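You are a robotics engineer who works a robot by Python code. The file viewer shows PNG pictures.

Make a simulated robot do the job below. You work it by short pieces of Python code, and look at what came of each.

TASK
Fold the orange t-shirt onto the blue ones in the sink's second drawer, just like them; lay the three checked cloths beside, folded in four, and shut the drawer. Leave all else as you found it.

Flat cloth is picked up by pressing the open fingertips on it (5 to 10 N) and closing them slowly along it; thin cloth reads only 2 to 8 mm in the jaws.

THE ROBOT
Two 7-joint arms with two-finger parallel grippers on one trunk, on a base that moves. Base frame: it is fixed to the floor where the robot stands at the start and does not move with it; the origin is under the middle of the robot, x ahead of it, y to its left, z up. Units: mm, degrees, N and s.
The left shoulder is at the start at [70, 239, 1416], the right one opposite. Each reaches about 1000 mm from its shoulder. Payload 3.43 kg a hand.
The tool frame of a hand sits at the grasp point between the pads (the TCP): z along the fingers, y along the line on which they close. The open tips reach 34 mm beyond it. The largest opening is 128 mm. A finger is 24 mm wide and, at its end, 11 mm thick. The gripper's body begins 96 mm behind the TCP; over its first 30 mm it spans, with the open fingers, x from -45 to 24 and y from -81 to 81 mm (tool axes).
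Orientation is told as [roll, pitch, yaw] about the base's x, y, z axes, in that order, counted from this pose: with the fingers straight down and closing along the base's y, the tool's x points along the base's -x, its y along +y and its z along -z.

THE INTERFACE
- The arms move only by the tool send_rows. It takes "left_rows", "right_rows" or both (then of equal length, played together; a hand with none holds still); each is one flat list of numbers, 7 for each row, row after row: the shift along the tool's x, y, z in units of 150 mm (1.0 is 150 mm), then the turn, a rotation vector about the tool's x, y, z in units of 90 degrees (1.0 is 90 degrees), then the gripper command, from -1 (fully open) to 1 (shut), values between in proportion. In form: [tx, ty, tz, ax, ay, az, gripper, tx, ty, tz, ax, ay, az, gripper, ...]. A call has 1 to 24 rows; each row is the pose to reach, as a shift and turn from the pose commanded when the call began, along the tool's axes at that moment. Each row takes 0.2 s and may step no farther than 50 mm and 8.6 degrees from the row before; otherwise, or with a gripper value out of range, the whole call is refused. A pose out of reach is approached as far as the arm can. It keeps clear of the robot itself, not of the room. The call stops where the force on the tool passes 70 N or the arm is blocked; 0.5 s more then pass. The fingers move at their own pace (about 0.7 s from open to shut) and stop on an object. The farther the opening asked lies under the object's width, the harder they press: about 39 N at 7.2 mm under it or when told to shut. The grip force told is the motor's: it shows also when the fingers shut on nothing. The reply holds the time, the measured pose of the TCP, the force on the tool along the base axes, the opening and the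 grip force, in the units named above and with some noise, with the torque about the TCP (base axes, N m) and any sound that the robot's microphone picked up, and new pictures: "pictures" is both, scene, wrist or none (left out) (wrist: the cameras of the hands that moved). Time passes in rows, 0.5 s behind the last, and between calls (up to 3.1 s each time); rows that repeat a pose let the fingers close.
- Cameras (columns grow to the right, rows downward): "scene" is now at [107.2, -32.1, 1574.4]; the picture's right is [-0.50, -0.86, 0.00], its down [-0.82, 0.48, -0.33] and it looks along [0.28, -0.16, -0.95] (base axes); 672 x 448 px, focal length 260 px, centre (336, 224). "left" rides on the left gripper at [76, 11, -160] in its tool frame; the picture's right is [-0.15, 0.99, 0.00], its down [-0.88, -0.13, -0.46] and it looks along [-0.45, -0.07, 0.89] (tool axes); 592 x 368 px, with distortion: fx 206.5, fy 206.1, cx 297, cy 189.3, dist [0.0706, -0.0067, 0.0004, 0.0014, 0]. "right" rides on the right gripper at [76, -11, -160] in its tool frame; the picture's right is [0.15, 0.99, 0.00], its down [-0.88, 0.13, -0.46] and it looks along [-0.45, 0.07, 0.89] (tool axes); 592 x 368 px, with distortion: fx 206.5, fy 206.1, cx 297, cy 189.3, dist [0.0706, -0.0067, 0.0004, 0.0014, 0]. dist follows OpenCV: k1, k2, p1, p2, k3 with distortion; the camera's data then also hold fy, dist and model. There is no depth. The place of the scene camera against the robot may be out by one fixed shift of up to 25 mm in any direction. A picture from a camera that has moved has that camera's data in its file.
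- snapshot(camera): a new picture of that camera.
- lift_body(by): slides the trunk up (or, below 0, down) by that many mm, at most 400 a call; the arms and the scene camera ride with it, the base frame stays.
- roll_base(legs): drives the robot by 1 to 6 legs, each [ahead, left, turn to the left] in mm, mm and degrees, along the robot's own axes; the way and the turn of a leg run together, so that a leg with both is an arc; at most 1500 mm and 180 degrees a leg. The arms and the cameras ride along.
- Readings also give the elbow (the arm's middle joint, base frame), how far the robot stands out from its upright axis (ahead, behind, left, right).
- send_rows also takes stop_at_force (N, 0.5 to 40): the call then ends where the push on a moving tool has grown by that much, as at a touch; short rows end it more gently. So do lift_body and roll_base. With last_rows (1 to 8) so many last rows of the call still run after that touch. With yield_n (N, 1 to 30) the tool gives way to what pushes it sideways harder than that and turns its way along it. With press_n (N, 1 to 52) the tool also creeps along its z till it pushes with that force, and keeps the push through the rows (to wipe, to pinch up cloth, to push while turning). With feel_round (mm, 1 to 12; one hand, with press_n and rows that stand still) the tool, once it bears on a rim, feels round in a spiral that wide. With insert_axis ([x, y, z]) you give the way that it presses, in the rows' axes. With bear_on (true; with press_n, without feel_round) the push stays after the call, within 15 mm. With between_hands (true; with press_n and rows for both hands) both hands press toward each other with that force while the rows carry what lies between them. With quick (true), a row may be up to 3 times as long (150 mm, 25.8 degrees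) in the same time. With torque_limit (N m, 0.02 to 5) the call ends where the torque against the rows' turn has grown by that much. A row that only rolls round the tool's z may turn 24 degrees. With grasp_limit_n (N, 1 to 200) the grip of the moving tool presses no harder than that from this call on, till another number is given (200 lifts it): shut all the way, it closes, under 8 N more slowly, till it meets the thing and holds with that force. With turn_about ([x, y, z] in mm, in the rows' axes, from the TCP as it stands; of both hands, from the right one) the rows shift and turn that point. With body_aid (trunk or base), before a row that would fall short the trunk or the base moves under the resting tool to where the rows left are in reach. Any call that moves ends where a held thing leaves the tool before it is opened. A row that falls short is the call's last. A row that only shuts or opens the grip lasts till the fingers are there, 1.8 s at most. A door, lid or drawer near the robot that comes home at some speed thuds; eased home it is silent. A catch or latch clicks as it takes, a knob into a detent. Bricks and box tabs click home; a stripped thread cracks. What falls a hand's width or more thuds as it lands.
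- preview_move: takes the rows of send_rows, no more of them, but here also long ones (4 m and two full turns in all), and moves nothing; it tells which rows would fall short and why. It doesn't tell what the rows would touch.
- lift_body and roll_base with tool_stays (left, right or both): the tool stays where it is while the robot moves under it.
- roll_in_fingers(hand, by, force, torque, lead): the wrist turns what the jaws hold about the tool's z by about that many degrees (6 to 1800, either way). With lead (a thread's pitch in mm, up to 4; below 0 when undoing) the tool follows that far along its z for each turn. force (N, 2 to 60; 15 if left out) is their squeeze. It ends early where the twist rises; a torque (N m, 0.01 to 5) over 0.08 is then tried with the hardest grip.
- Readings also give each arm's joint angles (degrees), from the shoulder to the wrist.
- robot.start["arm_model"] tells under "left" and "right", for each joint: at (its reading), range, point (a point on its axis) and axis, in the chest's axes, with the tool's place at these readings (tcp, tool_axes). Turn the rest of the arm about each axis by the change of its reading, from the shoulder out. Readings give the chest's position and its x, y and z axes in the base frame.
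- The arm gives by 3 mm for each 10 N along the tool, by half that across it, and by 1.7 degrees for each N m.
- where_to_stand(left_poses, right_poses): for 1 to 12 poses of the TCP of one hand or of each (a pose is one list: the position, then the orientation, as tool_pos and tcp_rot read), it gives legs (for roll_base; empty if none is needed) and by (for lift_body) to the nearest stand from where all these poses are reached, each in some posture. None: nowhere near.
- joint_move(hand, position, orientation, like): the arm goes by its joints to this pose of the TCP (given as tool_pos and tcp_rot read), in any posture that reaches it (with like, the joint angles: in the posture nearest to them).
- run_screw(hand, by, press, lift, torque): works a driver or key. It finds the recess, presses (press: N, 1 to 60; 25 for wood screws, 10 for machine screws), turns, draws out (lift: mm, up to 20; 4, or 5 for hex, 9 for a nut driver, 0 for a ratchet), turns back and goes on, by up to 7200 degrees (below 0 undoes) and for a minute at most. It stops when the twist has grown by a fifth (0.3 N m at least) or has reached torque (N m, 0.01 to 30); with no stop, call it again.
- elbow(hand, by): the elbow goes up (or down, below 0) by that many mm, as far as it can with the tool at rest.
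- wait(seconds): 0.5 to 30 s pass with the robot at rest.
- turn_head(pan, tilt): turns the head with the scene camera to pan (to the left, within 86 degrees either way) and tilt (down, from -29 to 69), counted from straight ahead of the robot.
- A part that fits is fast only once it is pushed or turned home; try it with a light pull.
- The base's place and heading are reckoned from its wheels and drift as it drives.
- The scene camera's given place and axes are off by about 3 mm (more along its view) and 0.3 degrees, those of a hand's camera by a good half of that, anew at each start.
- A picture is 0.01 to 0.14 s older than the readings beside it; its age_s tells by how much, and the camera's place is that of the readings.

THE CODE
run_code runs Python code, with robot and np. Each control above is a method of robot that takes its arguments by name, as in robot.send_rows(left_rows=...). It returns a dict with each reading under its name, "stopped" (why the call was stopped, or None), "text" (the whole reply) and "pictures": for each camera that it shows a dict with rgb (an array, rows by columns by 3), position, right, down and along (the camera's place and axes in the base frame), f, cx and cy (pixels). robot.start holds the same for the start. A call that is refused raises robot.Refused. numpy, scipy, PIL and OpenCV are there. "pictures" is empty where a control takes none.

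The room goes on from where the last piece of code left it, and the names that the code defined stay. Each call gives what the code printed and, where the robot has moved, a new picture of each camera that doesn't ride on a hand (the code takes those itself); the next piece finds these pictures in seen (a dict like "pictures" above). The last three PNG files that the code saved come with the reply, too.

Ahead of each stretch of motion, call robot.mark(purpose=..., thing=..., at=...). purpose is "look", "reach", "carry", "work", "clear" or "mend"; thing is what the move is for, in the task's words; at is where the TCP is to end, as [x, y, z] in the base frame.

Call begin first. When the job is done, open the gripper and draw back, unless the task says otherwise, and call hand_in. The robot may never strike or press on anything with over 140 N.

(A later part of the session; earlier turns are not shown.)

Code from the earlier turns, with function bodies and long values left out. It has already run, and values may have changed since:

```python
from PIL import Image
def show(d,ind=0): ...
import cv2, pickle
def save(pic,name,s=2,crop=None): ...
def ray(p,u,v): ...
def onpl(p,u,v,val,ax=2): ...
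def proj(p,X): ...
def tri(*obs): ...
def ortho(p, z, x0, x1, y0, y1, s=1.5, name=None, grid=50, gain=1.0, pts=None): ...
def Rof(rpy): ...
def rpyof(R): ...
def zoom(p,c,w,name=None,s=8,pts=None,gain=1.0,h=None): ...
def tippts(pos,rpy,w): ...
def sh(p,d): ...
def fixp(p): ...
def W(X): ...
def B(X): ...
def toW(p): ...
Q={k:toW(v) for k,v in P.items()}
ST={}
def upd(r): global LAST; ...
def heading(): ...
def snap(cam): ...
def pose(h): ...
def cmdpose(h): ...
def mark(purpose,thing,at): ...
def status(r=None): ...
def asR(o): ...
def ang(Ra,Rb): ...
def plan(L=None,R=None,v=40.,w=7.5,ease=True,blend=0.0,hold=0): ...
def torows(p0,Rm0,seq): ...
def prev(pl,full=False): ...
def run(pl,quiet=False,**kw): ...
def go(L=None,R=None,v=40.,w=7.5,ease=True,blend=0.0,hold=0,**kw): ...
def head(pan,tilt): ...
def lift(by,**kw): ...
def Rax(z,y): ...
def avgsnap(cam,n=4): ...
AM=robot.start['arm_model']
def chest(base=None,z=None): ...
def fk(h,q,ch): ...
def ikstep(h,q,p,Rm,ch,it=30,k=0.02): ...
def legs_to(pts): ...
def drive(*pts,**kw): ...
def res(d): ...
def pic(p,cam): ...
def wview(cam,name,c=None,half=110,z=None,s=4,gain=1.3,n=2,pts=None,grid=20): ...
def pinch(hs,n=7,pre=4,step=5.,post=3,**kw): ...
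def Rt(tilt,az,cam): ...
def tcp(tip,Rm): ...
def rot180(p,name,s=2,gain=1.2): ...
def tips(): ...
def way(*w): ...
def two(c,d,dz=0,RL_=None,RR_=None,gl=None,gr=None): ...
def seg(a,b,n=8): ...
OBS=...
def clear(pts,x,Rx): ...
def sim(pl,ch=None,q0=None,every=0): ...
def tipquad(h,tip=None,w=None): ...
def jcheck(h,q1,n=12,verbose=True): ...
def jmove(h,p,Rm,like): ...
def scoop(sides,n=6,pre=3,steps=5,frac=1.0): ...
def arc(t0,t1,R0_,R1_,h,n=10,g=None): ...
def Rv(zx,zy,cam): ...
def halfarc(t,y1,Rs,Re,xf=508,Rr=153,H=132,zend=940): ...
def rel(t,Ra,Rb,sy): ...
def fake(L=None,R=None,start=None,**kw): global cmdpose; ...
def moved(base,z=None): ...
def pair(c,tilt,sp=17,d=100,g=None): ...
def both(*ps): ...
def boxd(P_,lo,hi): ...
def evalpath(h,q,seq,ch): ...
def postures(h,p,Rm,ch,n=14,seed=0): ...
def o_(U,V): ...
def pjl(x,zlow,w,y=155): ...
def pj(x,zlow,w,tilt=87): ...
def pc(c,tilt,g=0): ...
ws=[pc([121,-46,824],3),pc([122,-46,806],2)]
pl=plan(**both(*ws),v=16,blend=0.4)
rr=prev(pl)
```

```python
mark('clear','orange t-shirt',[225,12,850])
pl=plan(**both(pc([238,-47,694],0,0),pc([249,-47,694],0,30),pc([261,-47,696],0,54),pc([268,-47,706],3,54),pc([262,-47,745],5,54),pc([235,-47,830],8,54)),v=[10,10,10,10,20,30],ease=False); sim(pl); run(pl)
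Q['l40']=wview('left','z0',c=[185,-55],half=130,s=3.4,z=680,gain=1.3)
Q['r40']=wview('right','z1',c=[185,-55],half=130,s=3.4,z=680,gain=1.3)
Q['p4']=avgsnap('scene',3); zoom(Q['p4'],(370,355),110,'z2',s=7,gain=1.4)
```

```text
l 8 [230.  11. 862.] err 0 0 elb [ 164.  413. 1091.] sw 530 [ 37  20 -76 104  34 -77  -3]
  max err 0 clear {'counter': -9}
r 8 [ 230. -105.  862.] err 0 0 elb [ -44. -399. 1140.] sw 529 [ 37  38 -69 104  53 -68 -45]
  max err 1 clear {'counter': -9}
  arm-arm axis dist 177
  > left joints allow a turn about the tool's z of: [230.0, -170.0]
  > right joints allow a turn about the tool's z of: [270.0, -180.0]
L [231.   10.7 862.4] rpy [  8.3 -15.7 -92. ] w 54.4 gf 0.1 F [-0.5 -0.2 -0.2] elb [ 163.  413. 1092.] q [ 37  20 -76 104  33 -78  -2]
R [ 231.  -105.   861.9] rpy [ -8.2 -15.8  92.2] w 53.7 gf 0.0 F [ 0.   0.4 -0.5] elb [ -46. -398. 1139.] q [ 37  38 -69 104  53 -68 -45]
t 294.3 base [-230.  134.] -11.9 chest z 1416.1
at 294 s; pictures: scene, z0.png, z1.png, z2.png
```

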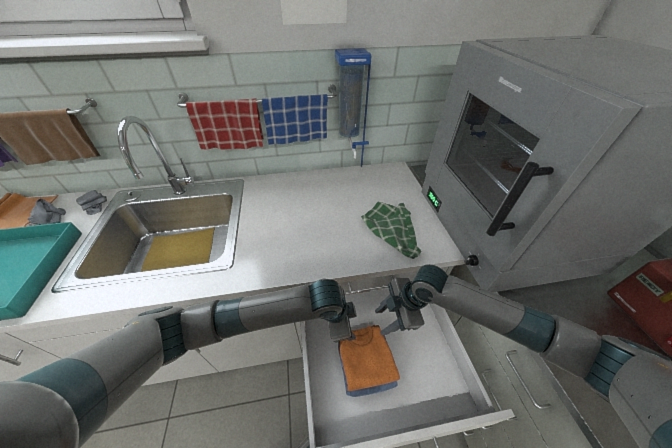

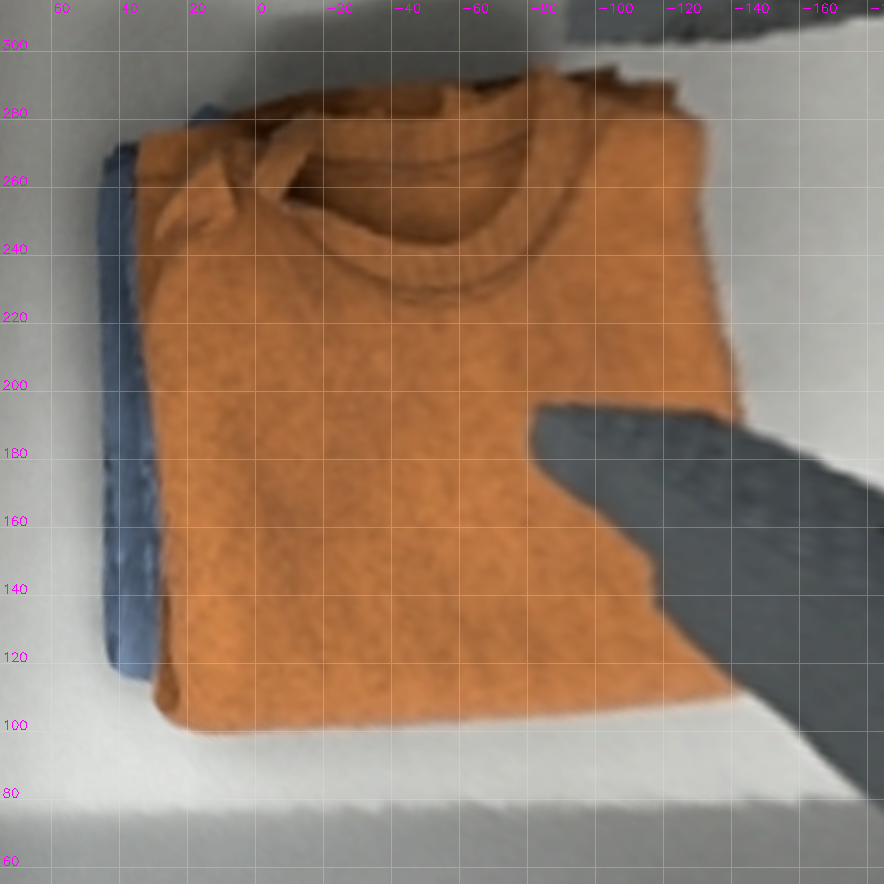

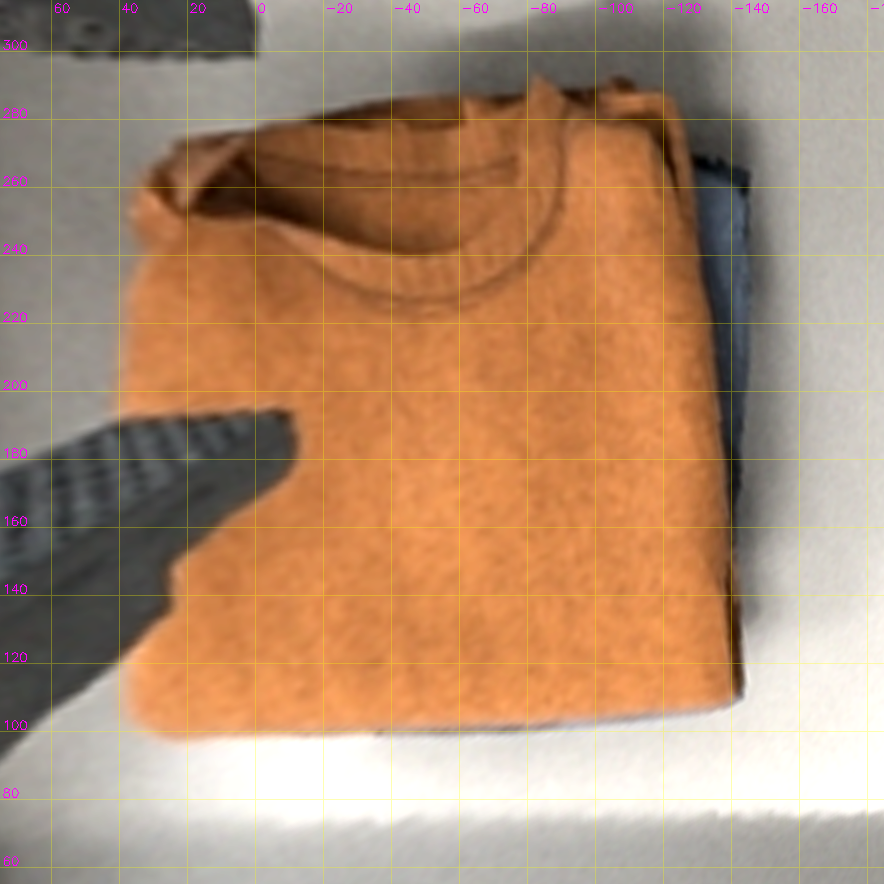

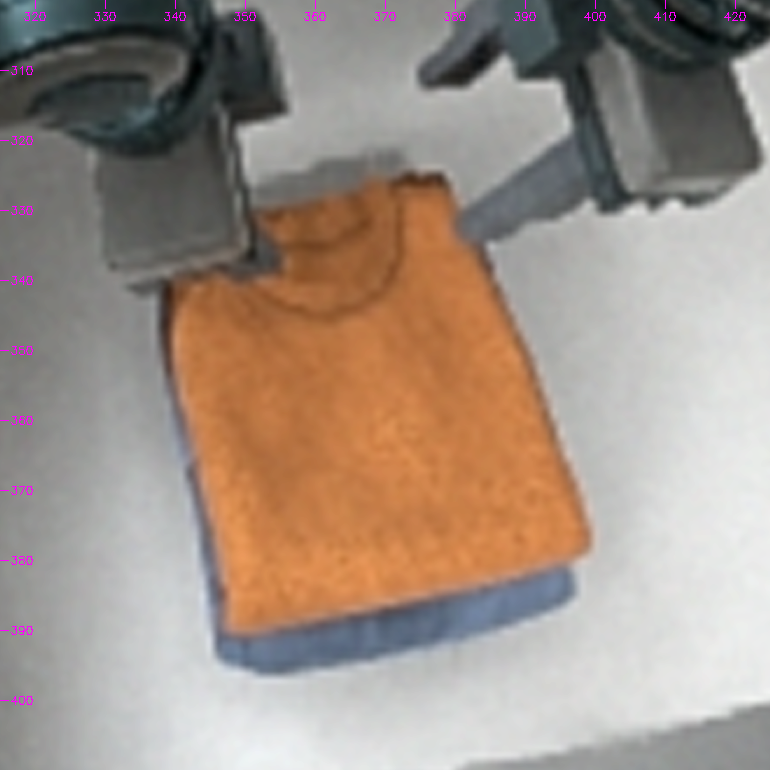

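```python
import inspect
print(status())
p=snap('scene'); save(p['rgb'],'s.png') if False else None
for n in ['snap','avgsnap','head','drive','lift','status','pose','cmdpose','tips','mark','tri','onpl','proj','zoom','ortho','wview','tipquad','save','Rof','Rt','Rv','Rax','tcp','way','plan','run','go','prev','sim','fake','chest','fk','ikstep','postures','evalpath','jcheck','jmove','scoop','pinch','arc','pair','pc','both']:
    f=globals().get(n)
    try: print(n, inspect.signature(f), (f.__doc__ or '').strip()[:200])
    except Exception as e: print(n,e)
```

```text
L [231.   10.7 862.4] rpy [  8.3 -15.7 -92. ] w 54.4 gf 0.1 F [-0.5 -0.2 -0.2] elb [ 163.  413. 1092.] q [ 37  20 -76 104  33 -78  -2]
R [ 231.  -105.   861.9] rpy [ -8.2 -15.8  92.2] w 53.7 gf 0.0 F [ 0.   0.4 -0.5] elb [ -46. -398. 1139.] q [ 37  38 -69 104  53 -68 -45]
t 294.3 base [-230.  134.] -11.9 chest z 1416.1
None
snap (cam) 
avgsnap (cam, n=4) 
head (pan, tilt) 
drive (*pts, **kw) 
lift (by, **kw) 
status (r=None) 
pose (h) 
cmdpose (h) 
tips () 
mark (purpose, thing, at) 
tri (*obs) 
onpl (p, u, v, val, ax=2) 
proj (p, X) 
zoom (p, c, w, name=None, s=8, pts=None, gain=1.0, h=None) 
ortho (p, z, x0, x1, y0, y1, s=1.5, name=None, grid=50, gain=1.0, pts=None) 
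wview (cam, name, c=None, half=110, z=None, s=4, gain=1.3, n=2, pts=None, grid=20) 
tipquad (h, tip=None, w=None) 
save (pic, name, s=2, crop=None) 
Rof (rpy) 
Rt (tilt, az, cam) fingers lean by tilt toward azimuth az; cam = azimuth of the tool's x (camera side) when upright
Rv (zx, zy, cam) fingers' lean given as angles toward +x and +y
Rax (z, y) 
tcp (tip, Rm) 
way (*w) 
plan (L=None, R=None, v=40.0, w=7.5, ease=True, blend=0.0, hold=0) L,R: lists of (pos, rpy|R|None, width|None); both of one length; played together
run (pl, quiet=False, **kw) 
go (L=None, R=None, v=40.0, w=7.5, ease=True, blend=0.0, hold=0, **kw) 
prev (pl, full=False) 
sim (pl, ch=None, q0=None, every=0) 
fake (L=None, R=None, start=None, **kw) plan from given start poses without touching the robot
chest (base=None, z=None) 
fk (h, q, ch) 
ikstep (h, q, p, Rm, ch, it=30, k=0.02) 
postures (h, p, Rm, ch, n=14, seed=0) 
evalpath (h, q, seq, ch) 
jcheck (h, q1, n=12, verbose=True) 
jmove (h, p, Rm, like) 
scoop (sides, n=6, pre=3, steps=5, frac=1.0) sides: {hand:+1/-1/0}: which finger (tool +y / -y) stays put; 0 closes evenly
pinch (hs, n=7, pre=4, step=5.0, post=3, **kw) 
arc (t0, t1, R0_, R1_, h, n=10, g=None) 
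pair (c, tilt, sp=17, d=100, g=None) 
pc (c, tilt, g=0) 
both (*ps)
at 294 s; pictures: none, as the robot has not moved
```

```python
p=avgsnap('scene',3); save(p,'s.png',2)
```

```text
at 294 s; pictures: s.png.png
```

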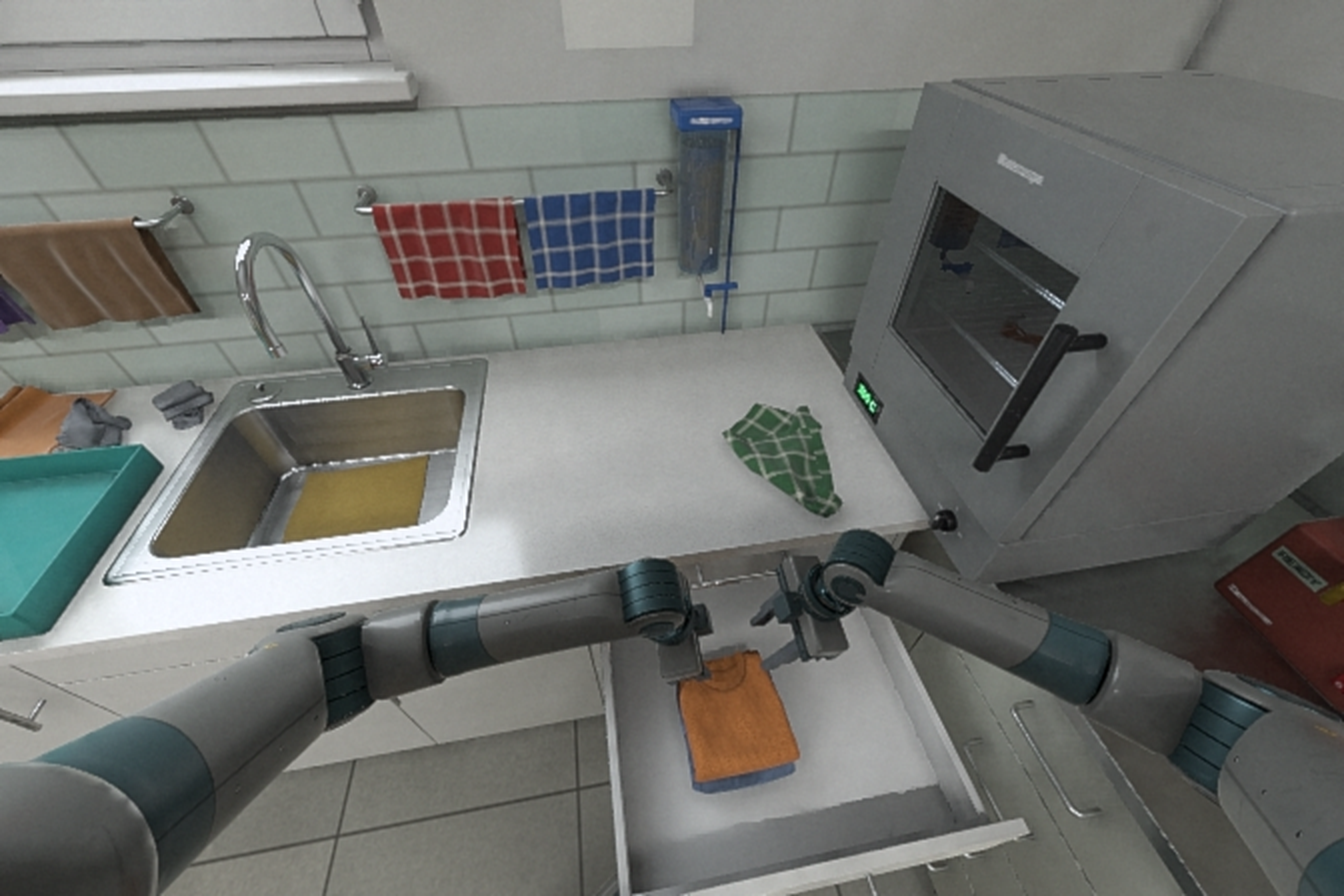

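```python
pL=avgsnap('left',4); pR=avgsnap('right',4); pS=avgsnap('scene',4)
save(pL,'l',2); save(pR,'r',2)
```

```text
at 294 s; pictures: l.png, r.png
```

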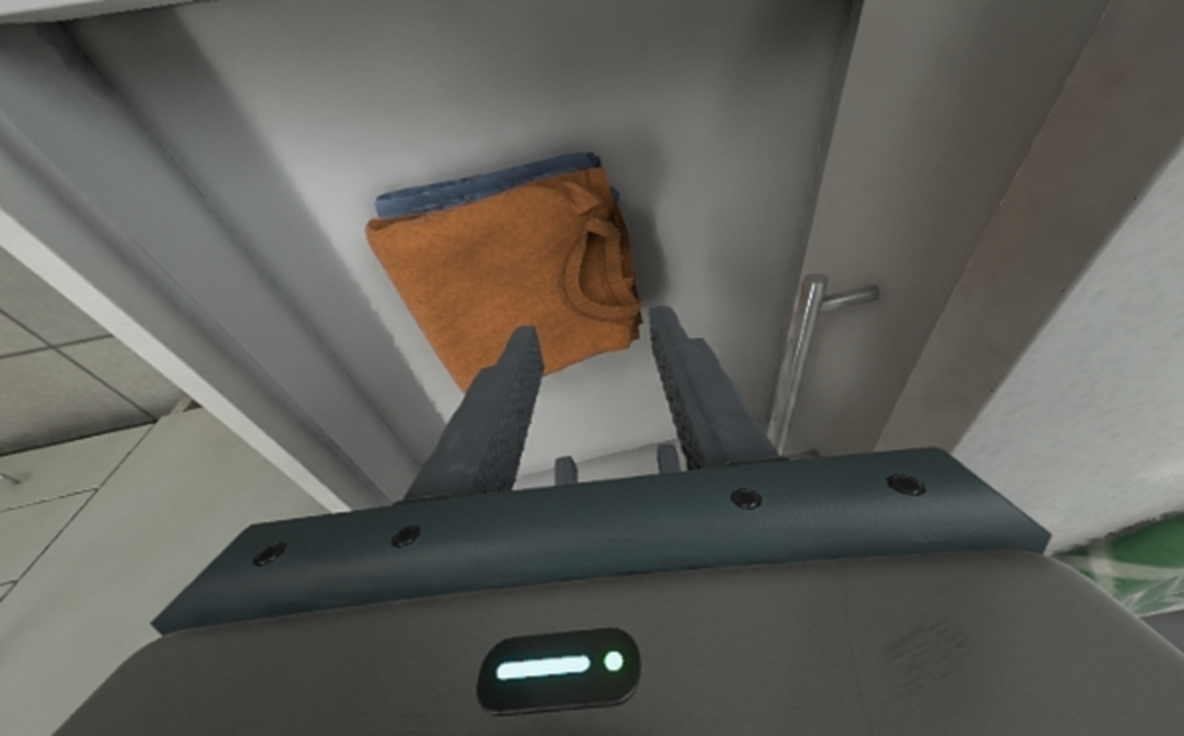

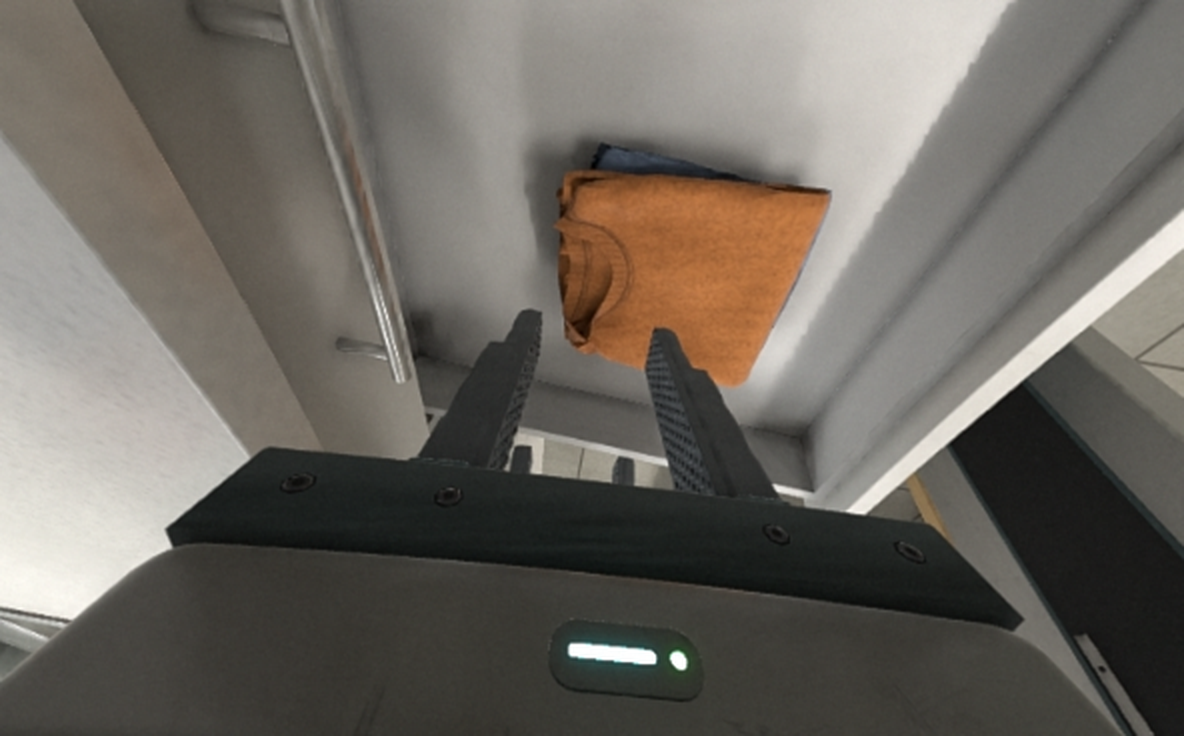

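```python
zoom(pL,(295,115),70,'zl',s=12,gain=1.8); zoom(pR,(292,155),70,'zr',s=12,gain=1.5); zoom(pS,(355,335),50,'zs',s=16,gain=1.6)
```

```text
at 294 s; pictures: zl.png, zr.png, zs.png
```

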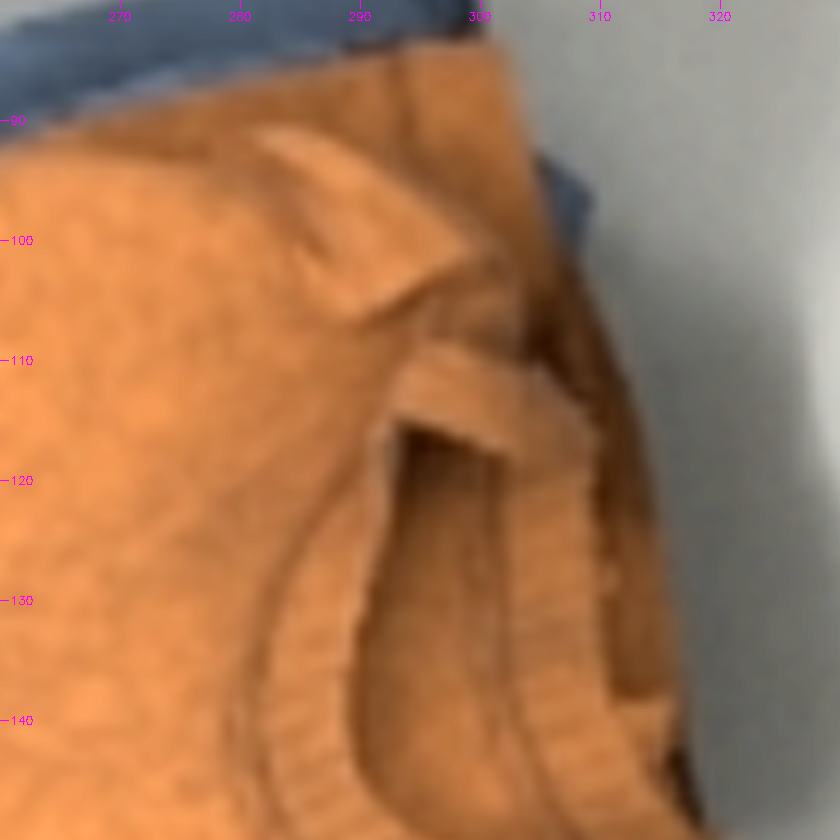

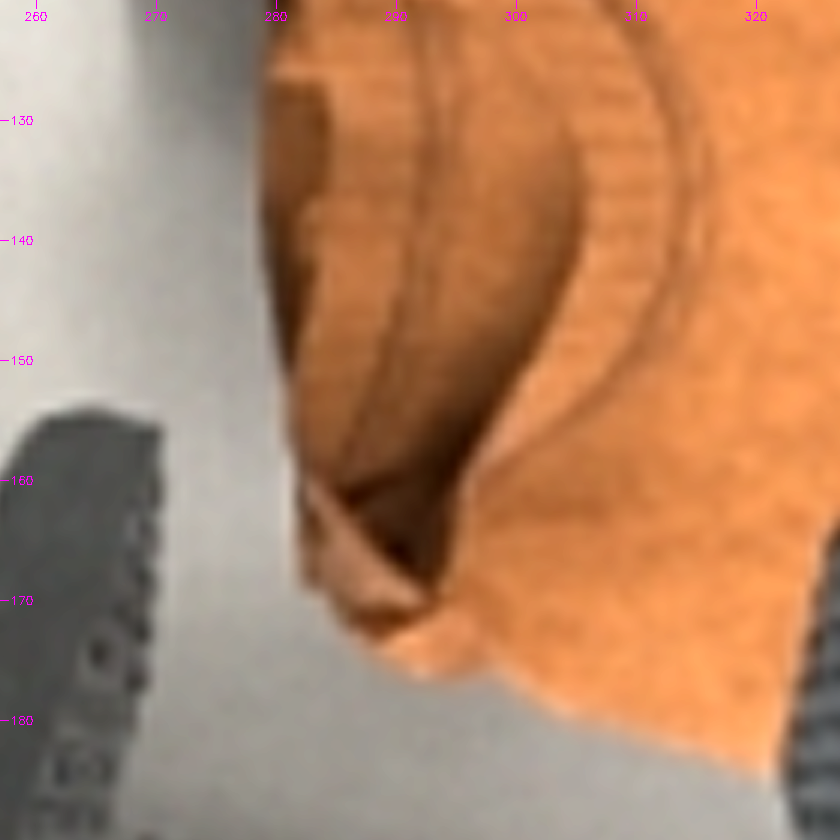

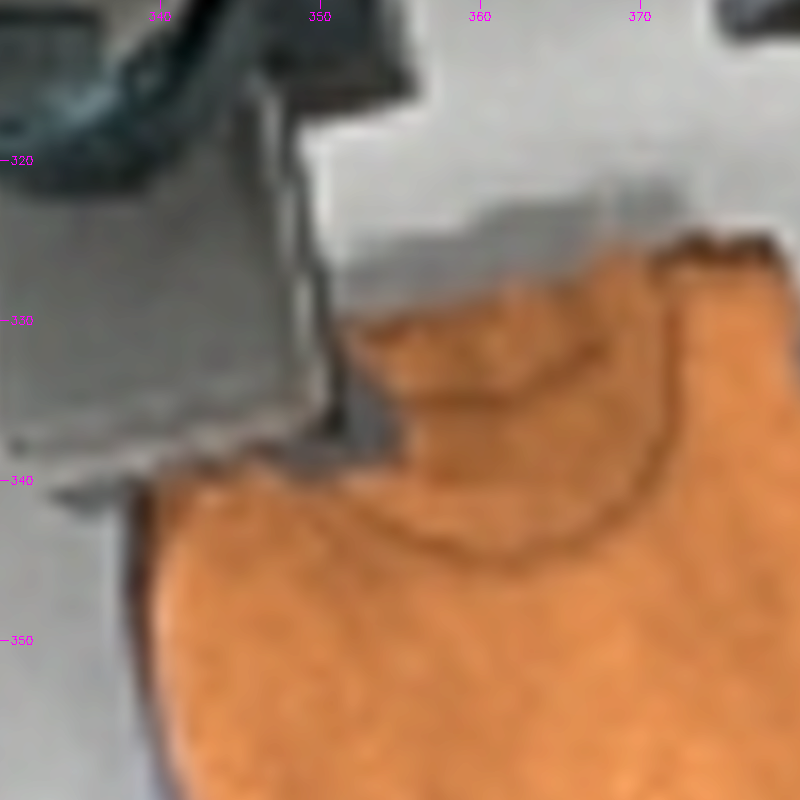

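```python
print(tri((pL,293,115),(pR,293,171)))
print(tri((pL,289,107),(pR,296,171)))
print(tri((pL,299,101),(pR,288,174)))
print(tri((pL,282,91),(pR,294,177)))
print(tri((pL,289,140),(pR,306,137)))
print(tri((pL,184,112),(pR,369,194)))
print(tri((pL,310,128),(pR,283,138)))
```

```text
(array([251.7,   3.2, 705.8]), [array([-1.3,  0.2]), array([-1.1, -0.2])])
(array([248.1,  10.9, 694.2]), [array([-1.8,  0.3]), array([-1.4, -0.2])])
(array([262.1,  18. , 699.2]), [array([-2.4,  0.4]), array([-1.9, -0.2])])
(array([246.6,  31.3, 687.2]), [array([ 0.9, -0.2]), array([0.6, 0.1])])
(array([241.7, -50.5, 676.1]), [array([-0.9,  0.2]), array([-0.9, -0.2])])
(array([106.4,  29.3, 689.2]), [array([-2.2,  0.7]), array([-1.5, -0.7])])
(array([280.6, -38.1, 674.1]), [array([-0.7,  0.1]), array([-0.7, -0.1])])
at 294 s; pictures: none, as the robot has not moved
```

```python
pL=avgsnap('left',8); pR=avgsnap('right',8)
def hp(im):
    g=im.astype(np.float32).mean(2); return cv2.GaussianBlur(g,(0,0),1.5)-cv2.GaussianBlur(g,(0,0),7)
def zscan(pa,pb,c,half=16,zs=np.arange(660,712,2.)):
    sc=[]
    for z in zs:
        a=hp(ortho(pa,z,c[0]-half-10,c[0]+half+10,c[1]-half-10,c[1]+half+10,s=1.5,grid=0)); b=hp(ortho(pb,z,c[0]-half-10,c[0]+half+10,c[1]-half-10,c[1]+half+10,s=1.5,grid=0))
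        m=cv2.matchTemplate(a[8:-8,15:-15],b[15:-15,15:-15],cv2.TM_CCOEFF_NORMED); sc.append(m.max())
    i=int(np.argmax(sc)); return zs[i],round(float(sc[i]),2)
for x in (130,170,205,225):
    print(x,[(y,)+zscan(pL,pR,(x,y)) for y in (10,-20,-50,-90)])
a=ortho(pL,690,190,310,-70,60,s=5,grid=20,gain=1.8); b=ortho(pR,690,190,310,-70,60,s=5,grid=20,gain=1.4)
Image.fromarray(np.hstack([a,b])).save('o.png')
```

```text
130 [(10, np.float64(660.0), 0.37), (-20, np.float64(710.0), 0.67), (-50, np.float64(710.0), 0.57), (-90, np.float64(692.0), 0.55)]
170 [(10, np.float64(710.0), 0.3), (-20, np.float64(708.0), 0.21), (-50, np.float64(688.0), 0.65), (-90, np.float64(676.0), 0.25)]
205 [(10, np.float64(694.0), 0.25), (-20, np.float64(662.0), 0.25), (-50, np.float64(686.0), 0.86), (-90, np.float64(660.0), 0.26)]
225 [(10, np.float64(692.0), 0.63), (-20, np.float64(686.0), 0.78), (-50, np.float64(684.0), 0.92), (-90, np.float64(682.0), 0.77)]
at 294 s; pictures: o.png
```

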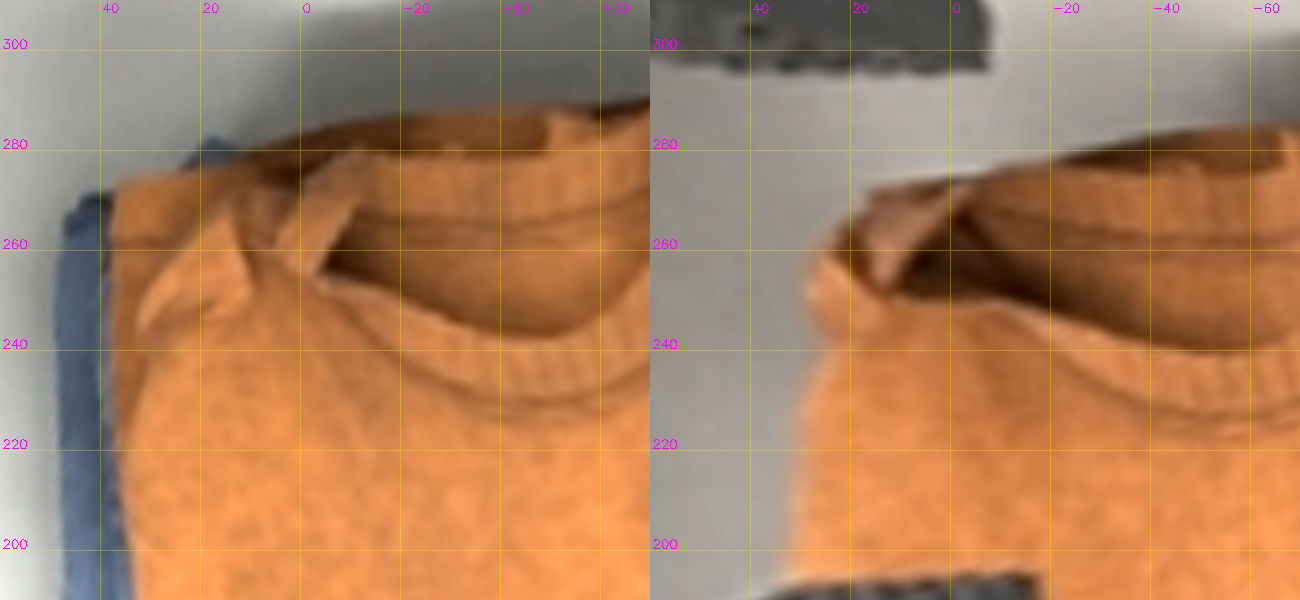

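```python
pS=avgsnap('scene',8); Q['S294']=pS; Q['L294']=pL; Q['R294']=pR
a=ortho(pS,610,-80,480,-440,200,s=1.1,grid=50,gain=1.3); b=ortho(pR,610,-80,480,-440,200,s=1.1,grid=50,gain=1.1)
Image.fromarray(np.hstack([a,b])).save('o.png')
ortho(pS,914,360,760,-400,-60,s=2.6,name='g',grid=50,gain=1.4)
zoom(pS,(258,120),170,'rail',s=7,gain=1.4,h=90)
print({k:v for k,v in ST.items() if 'stands' in k or 'trunk' in k}); print(AM['left']['range']); print(OBS.keys())
```

```text
{'trunk travel left (down, up)': [-896.0, 44.0], 'stands out': [560.0, 300.0, 420.0, 560.0]}
[[-66.0, 170.0], [-23.0, 147.0], [-147.0, 147.0], [2.0, 144.0], [-164.0, 164.0], [-115.0, 115.0], [-172.0, 172.0]]
dict_keys(['tap', 'ovenhandle', 'knob', 'oven', 'filter', 'rail'])
at 294 s; pictures: o.png, g.png, rail.png
```

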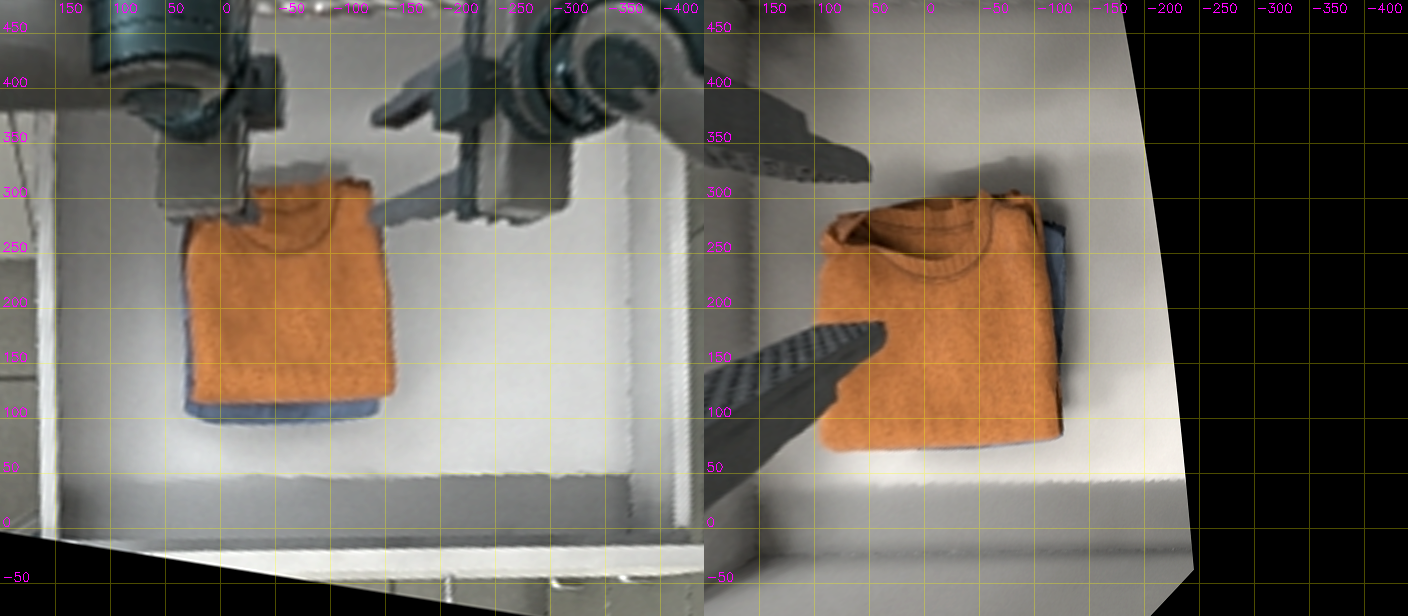

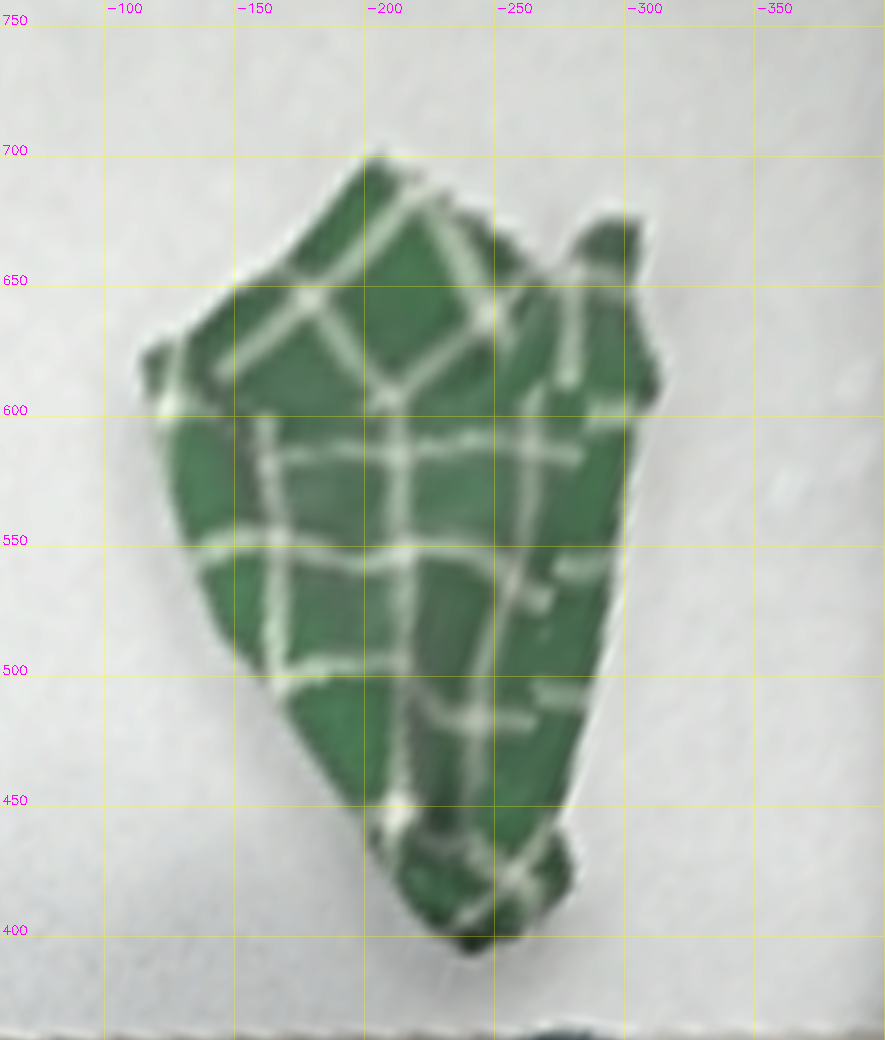

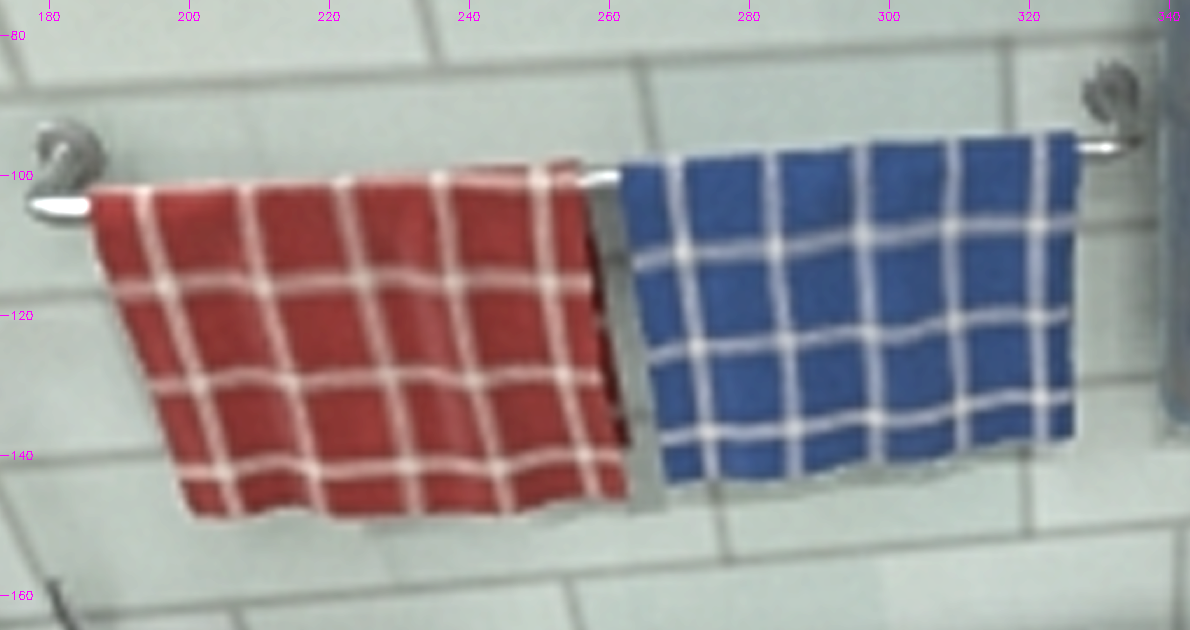

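```python
for k,v in Q.items():
    try: print(k,v['rgb'].shape,np.round(v['position']),np.round(v['along'],2))
    except Exception as e: print(k,type(v))
```

```text
a0 (448, 672, 3) [ 151.   14. 1629.] [ 0.81  0.11 -0.58]
a1 (448, 672, 3) [  93.   96. 1630.] [ 0.37  0.73 -0.57]
a2 (448, 672, 3) [ 102.  -92. 1629.] [ 0.44 -0.69 -0.57]
l0 (368, 592, 3) [ 466.  122. 1158.] [ 0.46 -0.01 -0.89]
r0 (368, 592, 3) [ 221. -231. 1018.] [ 0.44  0.13 -0.89]
s0 (448, 672, 3) [ 100.  -24. 1574.] [ 0.3  -0.12 -0.95]
a3 (448, 672, 3) [  67. -113. 1649.] [ 0.19 -0.89 -0.42]
a4 (448, 672, 3) [  36.  114. 1649.] [-0.06  0.9  -0.42]
b0 (448, 672, 3) [ 141.    0. 1611.] [ 0.7  -0.   -0.71]
lb (368, 592, 3) [ 343.  302. 1240.] [ 0.46 -0.01 -0.89]
c0 (448, 672, 3) [-133.   44. 1611.] [ 0.7  -0.06 -0.71]
rc (368, 592, 3) [ -86. -201. 1018.] [ 0.45  0.07 -0.89]
lc (368, 592, 3) [ 106.  311. 1240.] [ 0.45 -0.07 -0.89]
rd (368, 592, 3) [ 170. -181.  814.] [ 0.69  0.45 -0.57]
d0 (448, 672, 3) [-133.   44. 1611.] [ 0.7  -0.06 -0.71]
ld (368, 592, 3) [ 106.  311. 1240.] [ 0.45 -0.07 -0.89]
e0 (448, 672, 3) [-133.   44. 1611.] [ 0.7  -0.06 -0.71]
le (368, 592, 3) [ 106.  311. 1240.] [ 0.45 -0.07 -0.89]
re (368, 592, 3) [-224. -193.  770.] [ 0.68  0.46 -0.57]
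e1 (448, 672, 3) [-153.   46. 1588.] [ 0.5  -0.04 -0.87]
rf (368, 592, 3) [ 123. -230. 1182.] [ 0.62  0.24 -0.74]
g0 (448, 672, 3) [ 160.  308. 1611.] [ 0.68 -0.2  -0.71]
lg (368, 592, 3) [ 478.  433. 1240.] [ 0.38 -0.25 -0.89]
rg (368, 592, 3) [ 269.  -68. 1182.] [ 0.67 -0.04 -0.74]
g1 (448, 672, 3) [ 160.  308. 1611.] [ 0.68 -0.2  -0.71]
r1 (368, 592, 3) [ 562.  196. 1144.] [ 0.45  0.07 -0.89]
r2 (368, 592, 3) [ 563.  195. 1104.] [ 0.46  0.07 -0.89]
r3 (368, 592, 3) [ 564.  195. 1104.] [ 0.46  0.07 -0.89]
l3 (368, 592, 3) [ 479.  433. 1240.] [ 0.38 -0.25 -0.89]
h0 (448, 672, 3) [ 157.  300. 1613.] [ 0.68 -0.2  -0.71]
l4 (368, 592, 3) [ 478.  432. 1240.] [ 0.38 -0.25 -0.89]
r4 (368, 592, 3) [ 337.  -87. 1352.] [ 0.93 -0.36 -0.06]
h1 (448, 672, 3) [ 157.  300. 1613.] [ 0.68 -0.2  -0.71]
r5 (368, 592, 3) [ 287. -208. 1081.] [ 0.71 -0.18 -0.68]
r6 (368, 592, 3) [ 594.  118. 1154.] [ 0.81  0.13 -0.57]
i0 (448, 672, 3) [ 159.  301. 1615.] [ 0.68 -0.2  -0.71]
g1c (448, 672, 3) [ 156.  300. 1615.] [ 0.68 -0.2  -0.71]
l6 (368, 592, 3) [ 651.  439. 1102.] [ 0.31 -0.82 -0.47]
r7 (368, 592, 3) [ 658.  284. 1147.] [ 0.25 -0.45 -0.86]
r8 (368, 592, 3) [ 657.  285. 1099.] [ 0.26 -0.45 -0.85]
j0 (448, 672, 3) [ 157.  302. 1615.] [ 0.68 -0.2  -0.71]
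l9 (368, 592, 3) [ 542.  595. 1119.] [ 0.34 -0.89 -0.31]
r9 (368, 592, 3) [ 469.  -15. 1438.] [ 0.67  0.71 -0.22]
k0 (448, 672, 3) [ 157.  302. 1614.] [ 0.68 -0.2  -0.71]
l10 (368, 592, 3) [ 538.  529. 1082.] [ 0.1  -0.95  0.29]
r10 (368, 592, 3) [ 412.   58. 1532.] [ 0.65  0.28 -0.71]
l11 (368, 592, 3) [ 539.  356. 1052.] [-0.03 -0.97  0.26]
k1 (448, 672, 3) [ 157.  300. 1614.] [ 0.68 -0.2  -0.71]
m0 (448, 672, 3) [ 157.  300. 1614.] [ 0.68 -0.2  -0.71]
l12 (368, 592, 3) [ 547.  425. 1389.] [ 0.22 -0.93 -0.3 ]
r12 (368, 592, 3) [ 489. -103. 1469.] [ 0.47  0.07 -0.88]
l13 (368, 592, 3) [ 539.  380. 1059.] [-0.03 -0.97  0.26]
k2 (448, 672, 3) [ 157.  301. 1614.] [ 0.68 -0.2  -0.71]
m1 (448, 672, 3) [ 157.  300. 1614.] [ 0.68 -0.2  -0.71]
l14 (368, 592, 3) [ 545.  430. 1394.] [ 0.22 -0.93 -0.29]
r14 (368, 592, 3) [ 517. -158. 1470.] [ 0.31  0.33 -0.89]
l15 (368, 592, 3) [ 542.  463. 1035.] [-0.04 -0.97  0.26]
k3 (448, 672, 3) [ 157.  301. 1614.] [ 0.68 -0.2  -0.71]
l16 (368, 592, 3) [ 542.  463. 1035.] [-0.04 -0.97  0.26]
k4 (448, 672, 3) [ 157.  301. 1614.] [ 0.68 -0.2  -0.71]
r16 (368, 592, 3) [ 453.  -44. 1482.] [ 0.41  0.83 -0.37]
l17 (368, 592, 3) [ 280.  210. 1038.] [ 0.94 -0.2   0.29]
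l18 (368, 592, 3) [ 351.  203. 1031.] [ 0.94 -0.2   0.29]
k5 (448, 672, 3) [ 155.  299. 1614.] [ 0.68 -0.2  -0.71]
l19 (368, 592, 3) [ 361.  214. 1032.] [ 0.94 -0.2   0.29]
m2 (448, 672, 3) [ 158.  299. 1614.] [ 0.68 -0.2  -0.71]
l20 (368, 592, 3) [ 581.  393. 1387.] [ 0.51 -0.81 -0.28]
r20 (368, 592, 3) [ 574. -214. 1418.] [ 0.5   0.65 -0.57]
n0 (448, 672, 3) [ 155.  299. 1615.] [ 0.68 -0.2  -0.71]
l21 (368, 592, 3) [ 296.  374. 1064.] [ 0.41 -0.71 -0.57]
r21 (368, 592, 3) [ 342. -194. 1094.] [ 0.29  0.58 -0.77]
n1 (448, 672, 3) [ 154.  299. 1614.] [ 0.68 -0.2  -0.71]
l22 (368, 592, 3) [ 244.  378. 1093.] [ 0.42 -0.71 -0.57]
r22 (368, 592, 3) [ 287. -215. 1133.] [ 0.29  0.57 -0.77]
l23 (368, 592, 3) [ 550.  -11. 1124.] [ 0.65 -0.1  -0.75]
r23 (368, 592, 3) [ 316. -156. 1128.] [ 0.55  0.3  -0.78]
l24 (368, 592, 3) [ 550.  -15. 1084.] [ 0.65 -0.1  -0.75]
r24 (368, 592, 3) [ 312. -148. 1087.] [ 0.56  0.29 -0.78]
o0 (448, 672, 3) [ 158.  300. 1614.] [ 0.68 -0.2  -0.71]
l25 (368, 592, 3) [ 557.  144. 1081.] [ 0.62 -0.39 -0.68]
r25 (368, 592, 3) [ 285.  190. 1069.] [ 0.74 -0.25 -0.62]
l26 (368, 592, 3) [ 593.  238. 1152.] [ 0.45 -0.06 -0.89]
r26 (368, 592, 3) [ 332.  340. 1127.] [ 0.57 -0.32 -0.75]
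l27 (368, 592, 3) [ 577.   84. 1108.] [ 0.54  0.17 -0.83]
r27 (368, 592, 3) [ 316.  -13. 1073.] [ 0.61  0.51 -0.61]
o1 (448, 672, 3) [ 158.  298. 1614.] [ 0.68 -0.2  -0.71]
o2 (448, 672, 3) [ 158.  297. 1614.] [ 0.68 -0.2  -0.71]
l28 (368, 592, 3) [ 705.  273. 1123.] [-0.12 -0.68 -0.72]
r28 (368, 592, 3) [ 697.  -80. 1124.] [-0.1   0.68 -0.73]
l29 (368, 592, 3) [ 683.  267. 1127.] [-0.15 -0.66 -0.74]
r29 (368, 592, 3) [ 677.  -75. 1124.] [-0.14  0.67 -0.73]
l30 (368, 592, 3) [ 421.  280. 1207.] [ 0.03 -0.7  -0.71]
l31 (368, 592, 3) [ 318.  287. 1092.] [ 0.15 -0.72 -0.67]
r31 (368, 592, 3) [ 317.  -79. 1093.] [ 0.15  0.72 -0.68]
o3 (448, 672, 3) [ 156.  299. 1614.] [ 0.68 -0.2  -0.71]
l32 (368, 592, 3) [ 253.  301. 1132.] [ 0.19 -0.72 -0.67]
r32 (368, 592, 3) [ 250.  -94. 1130.] [ 0.19  0.72 -0.67]
o4 (448, 672, 3) [ 155.  299. 1614.] [ 0.68 -0.2  -0.71]
p0 (448, 672, 3) [ -96.   96. 1614.] [ 0.7  -0.11 -0.71]
l33 (368, 592, 3) [   2.  124. 1132.] [ 0.33 -0.66 -0.67]
r33 (368, 592, 3) [  83. -263. 1130.] [ 0.03  0.75 -0.67]
l34 (368, 592, 3) [127. 288. 966.] [ 0.7  -0.69 -0.19]
r34 (368, 592, 3) [125. -70. 967.] [ 0.7   0.69 -0.19]
p1 (448, 672, 3) [ -97.   99. 1614.] [ 0.7  -0.11 -0.71]
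l35 (368, 592, 3) [188. 284. 956.] [ 0.72 -0.68 -0.11]
r35 (368, 592, 3) [186. -70. 954.] [ 0.73  0.68 -0.1 ]
l36 (368, 592, 3) [187. 280. 956.] [ 0.73 -0.68 -0.1 ]
r36 (368, 592, 3) [186. -70. 954.] [ 0.73  0.68 -0.1 ]
l37 (368, 592, 3) [ 313.  280. 1274.] [ 0.31 -0.68 -0.67]
r37 (368, 592, 3) [ 313.  -69. 1272.] [ 0.31  0.68 -0.67]
l38 (368, 592, 3) [102. 124. 990.] [-0.03 -0.68 -0.73]
r38 (368, 592, 3) [ 100. -228.  991.] [-0.03  0.68 -0.73]
p2 (448, 672, 3) [ -96.   97. 1614.] [ 0.7  -0.11 -0.71]
l39 (368, 592, 3) [251. 129. 862.] [-0.07 -0.68 -0.73]
r39 (368, 592, 3) [ 248. -222.  861.] [-0.06  0.68 -0.73]
p3 (448, 672, 3) [ -95.   97. 1614.] [ 0.7  -0.11 -0.71]
l40 (368, 592, 3) [224. 127. 995.] [ 0.04 -0.68 -0.74]
r40 (368, 592, 3) [ 223. -222.  994.] [ 0.04  0.68 -0.73]
p4 (448, 672, 3) [ -95.   97. 1615.] [ 0.7  -0.11 -0.71]
S294 (448, 672, 3) [ -95.   97. 1615.] [ 0.7  -0.11 -0.71]
L294 (368, 592, 3) [224. 127. 995.] [ 0.04 -0.68 -0.74]
R294 (368, 592, 3) [ 223. -222.  994.] [ 0.04  0.68 -0.73]
at 294 s; pictures: none, as the robot has not moved
```

```python
X=np.array([905,220,1200.])
ims=[]
for k in ['g0','a0','r4','l17','r9','l20','r12','r14','l12']:
    p=Q[k]; uv=proj(p,X); print(k,uv.round())
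for k,w in [('g0',220),('r4',220)]:
    p=Q[k]; uv=proj(p,X); ims.append(zoom(p,uv,w,None,s=6,gain=1.4,h=100))
Image.fromarray(np.vstack(ims)).save('rail.png')
a=ortho(Q['g0'],914,360,900,-150,400,s=1.3,grid=50,gain=1.3); b=ortho(Q['l0'],914,360,900,-150,400,s=1.3,grid=50,gain=1.3)
Image.fromarray(np.hstack([a,b])).save('o.png')
```

```text
g0 [296. 149.]
a0 [306. 196.]
r4 [564. 157.]
l17 [342. 176.]
r9 [325. 110.]
l20 [341.  77.]
r12 [287.  10.]
r14 [228.  46.]
l12 [444.  35.]
at 294 s; pictures: rail.png, o.png
```

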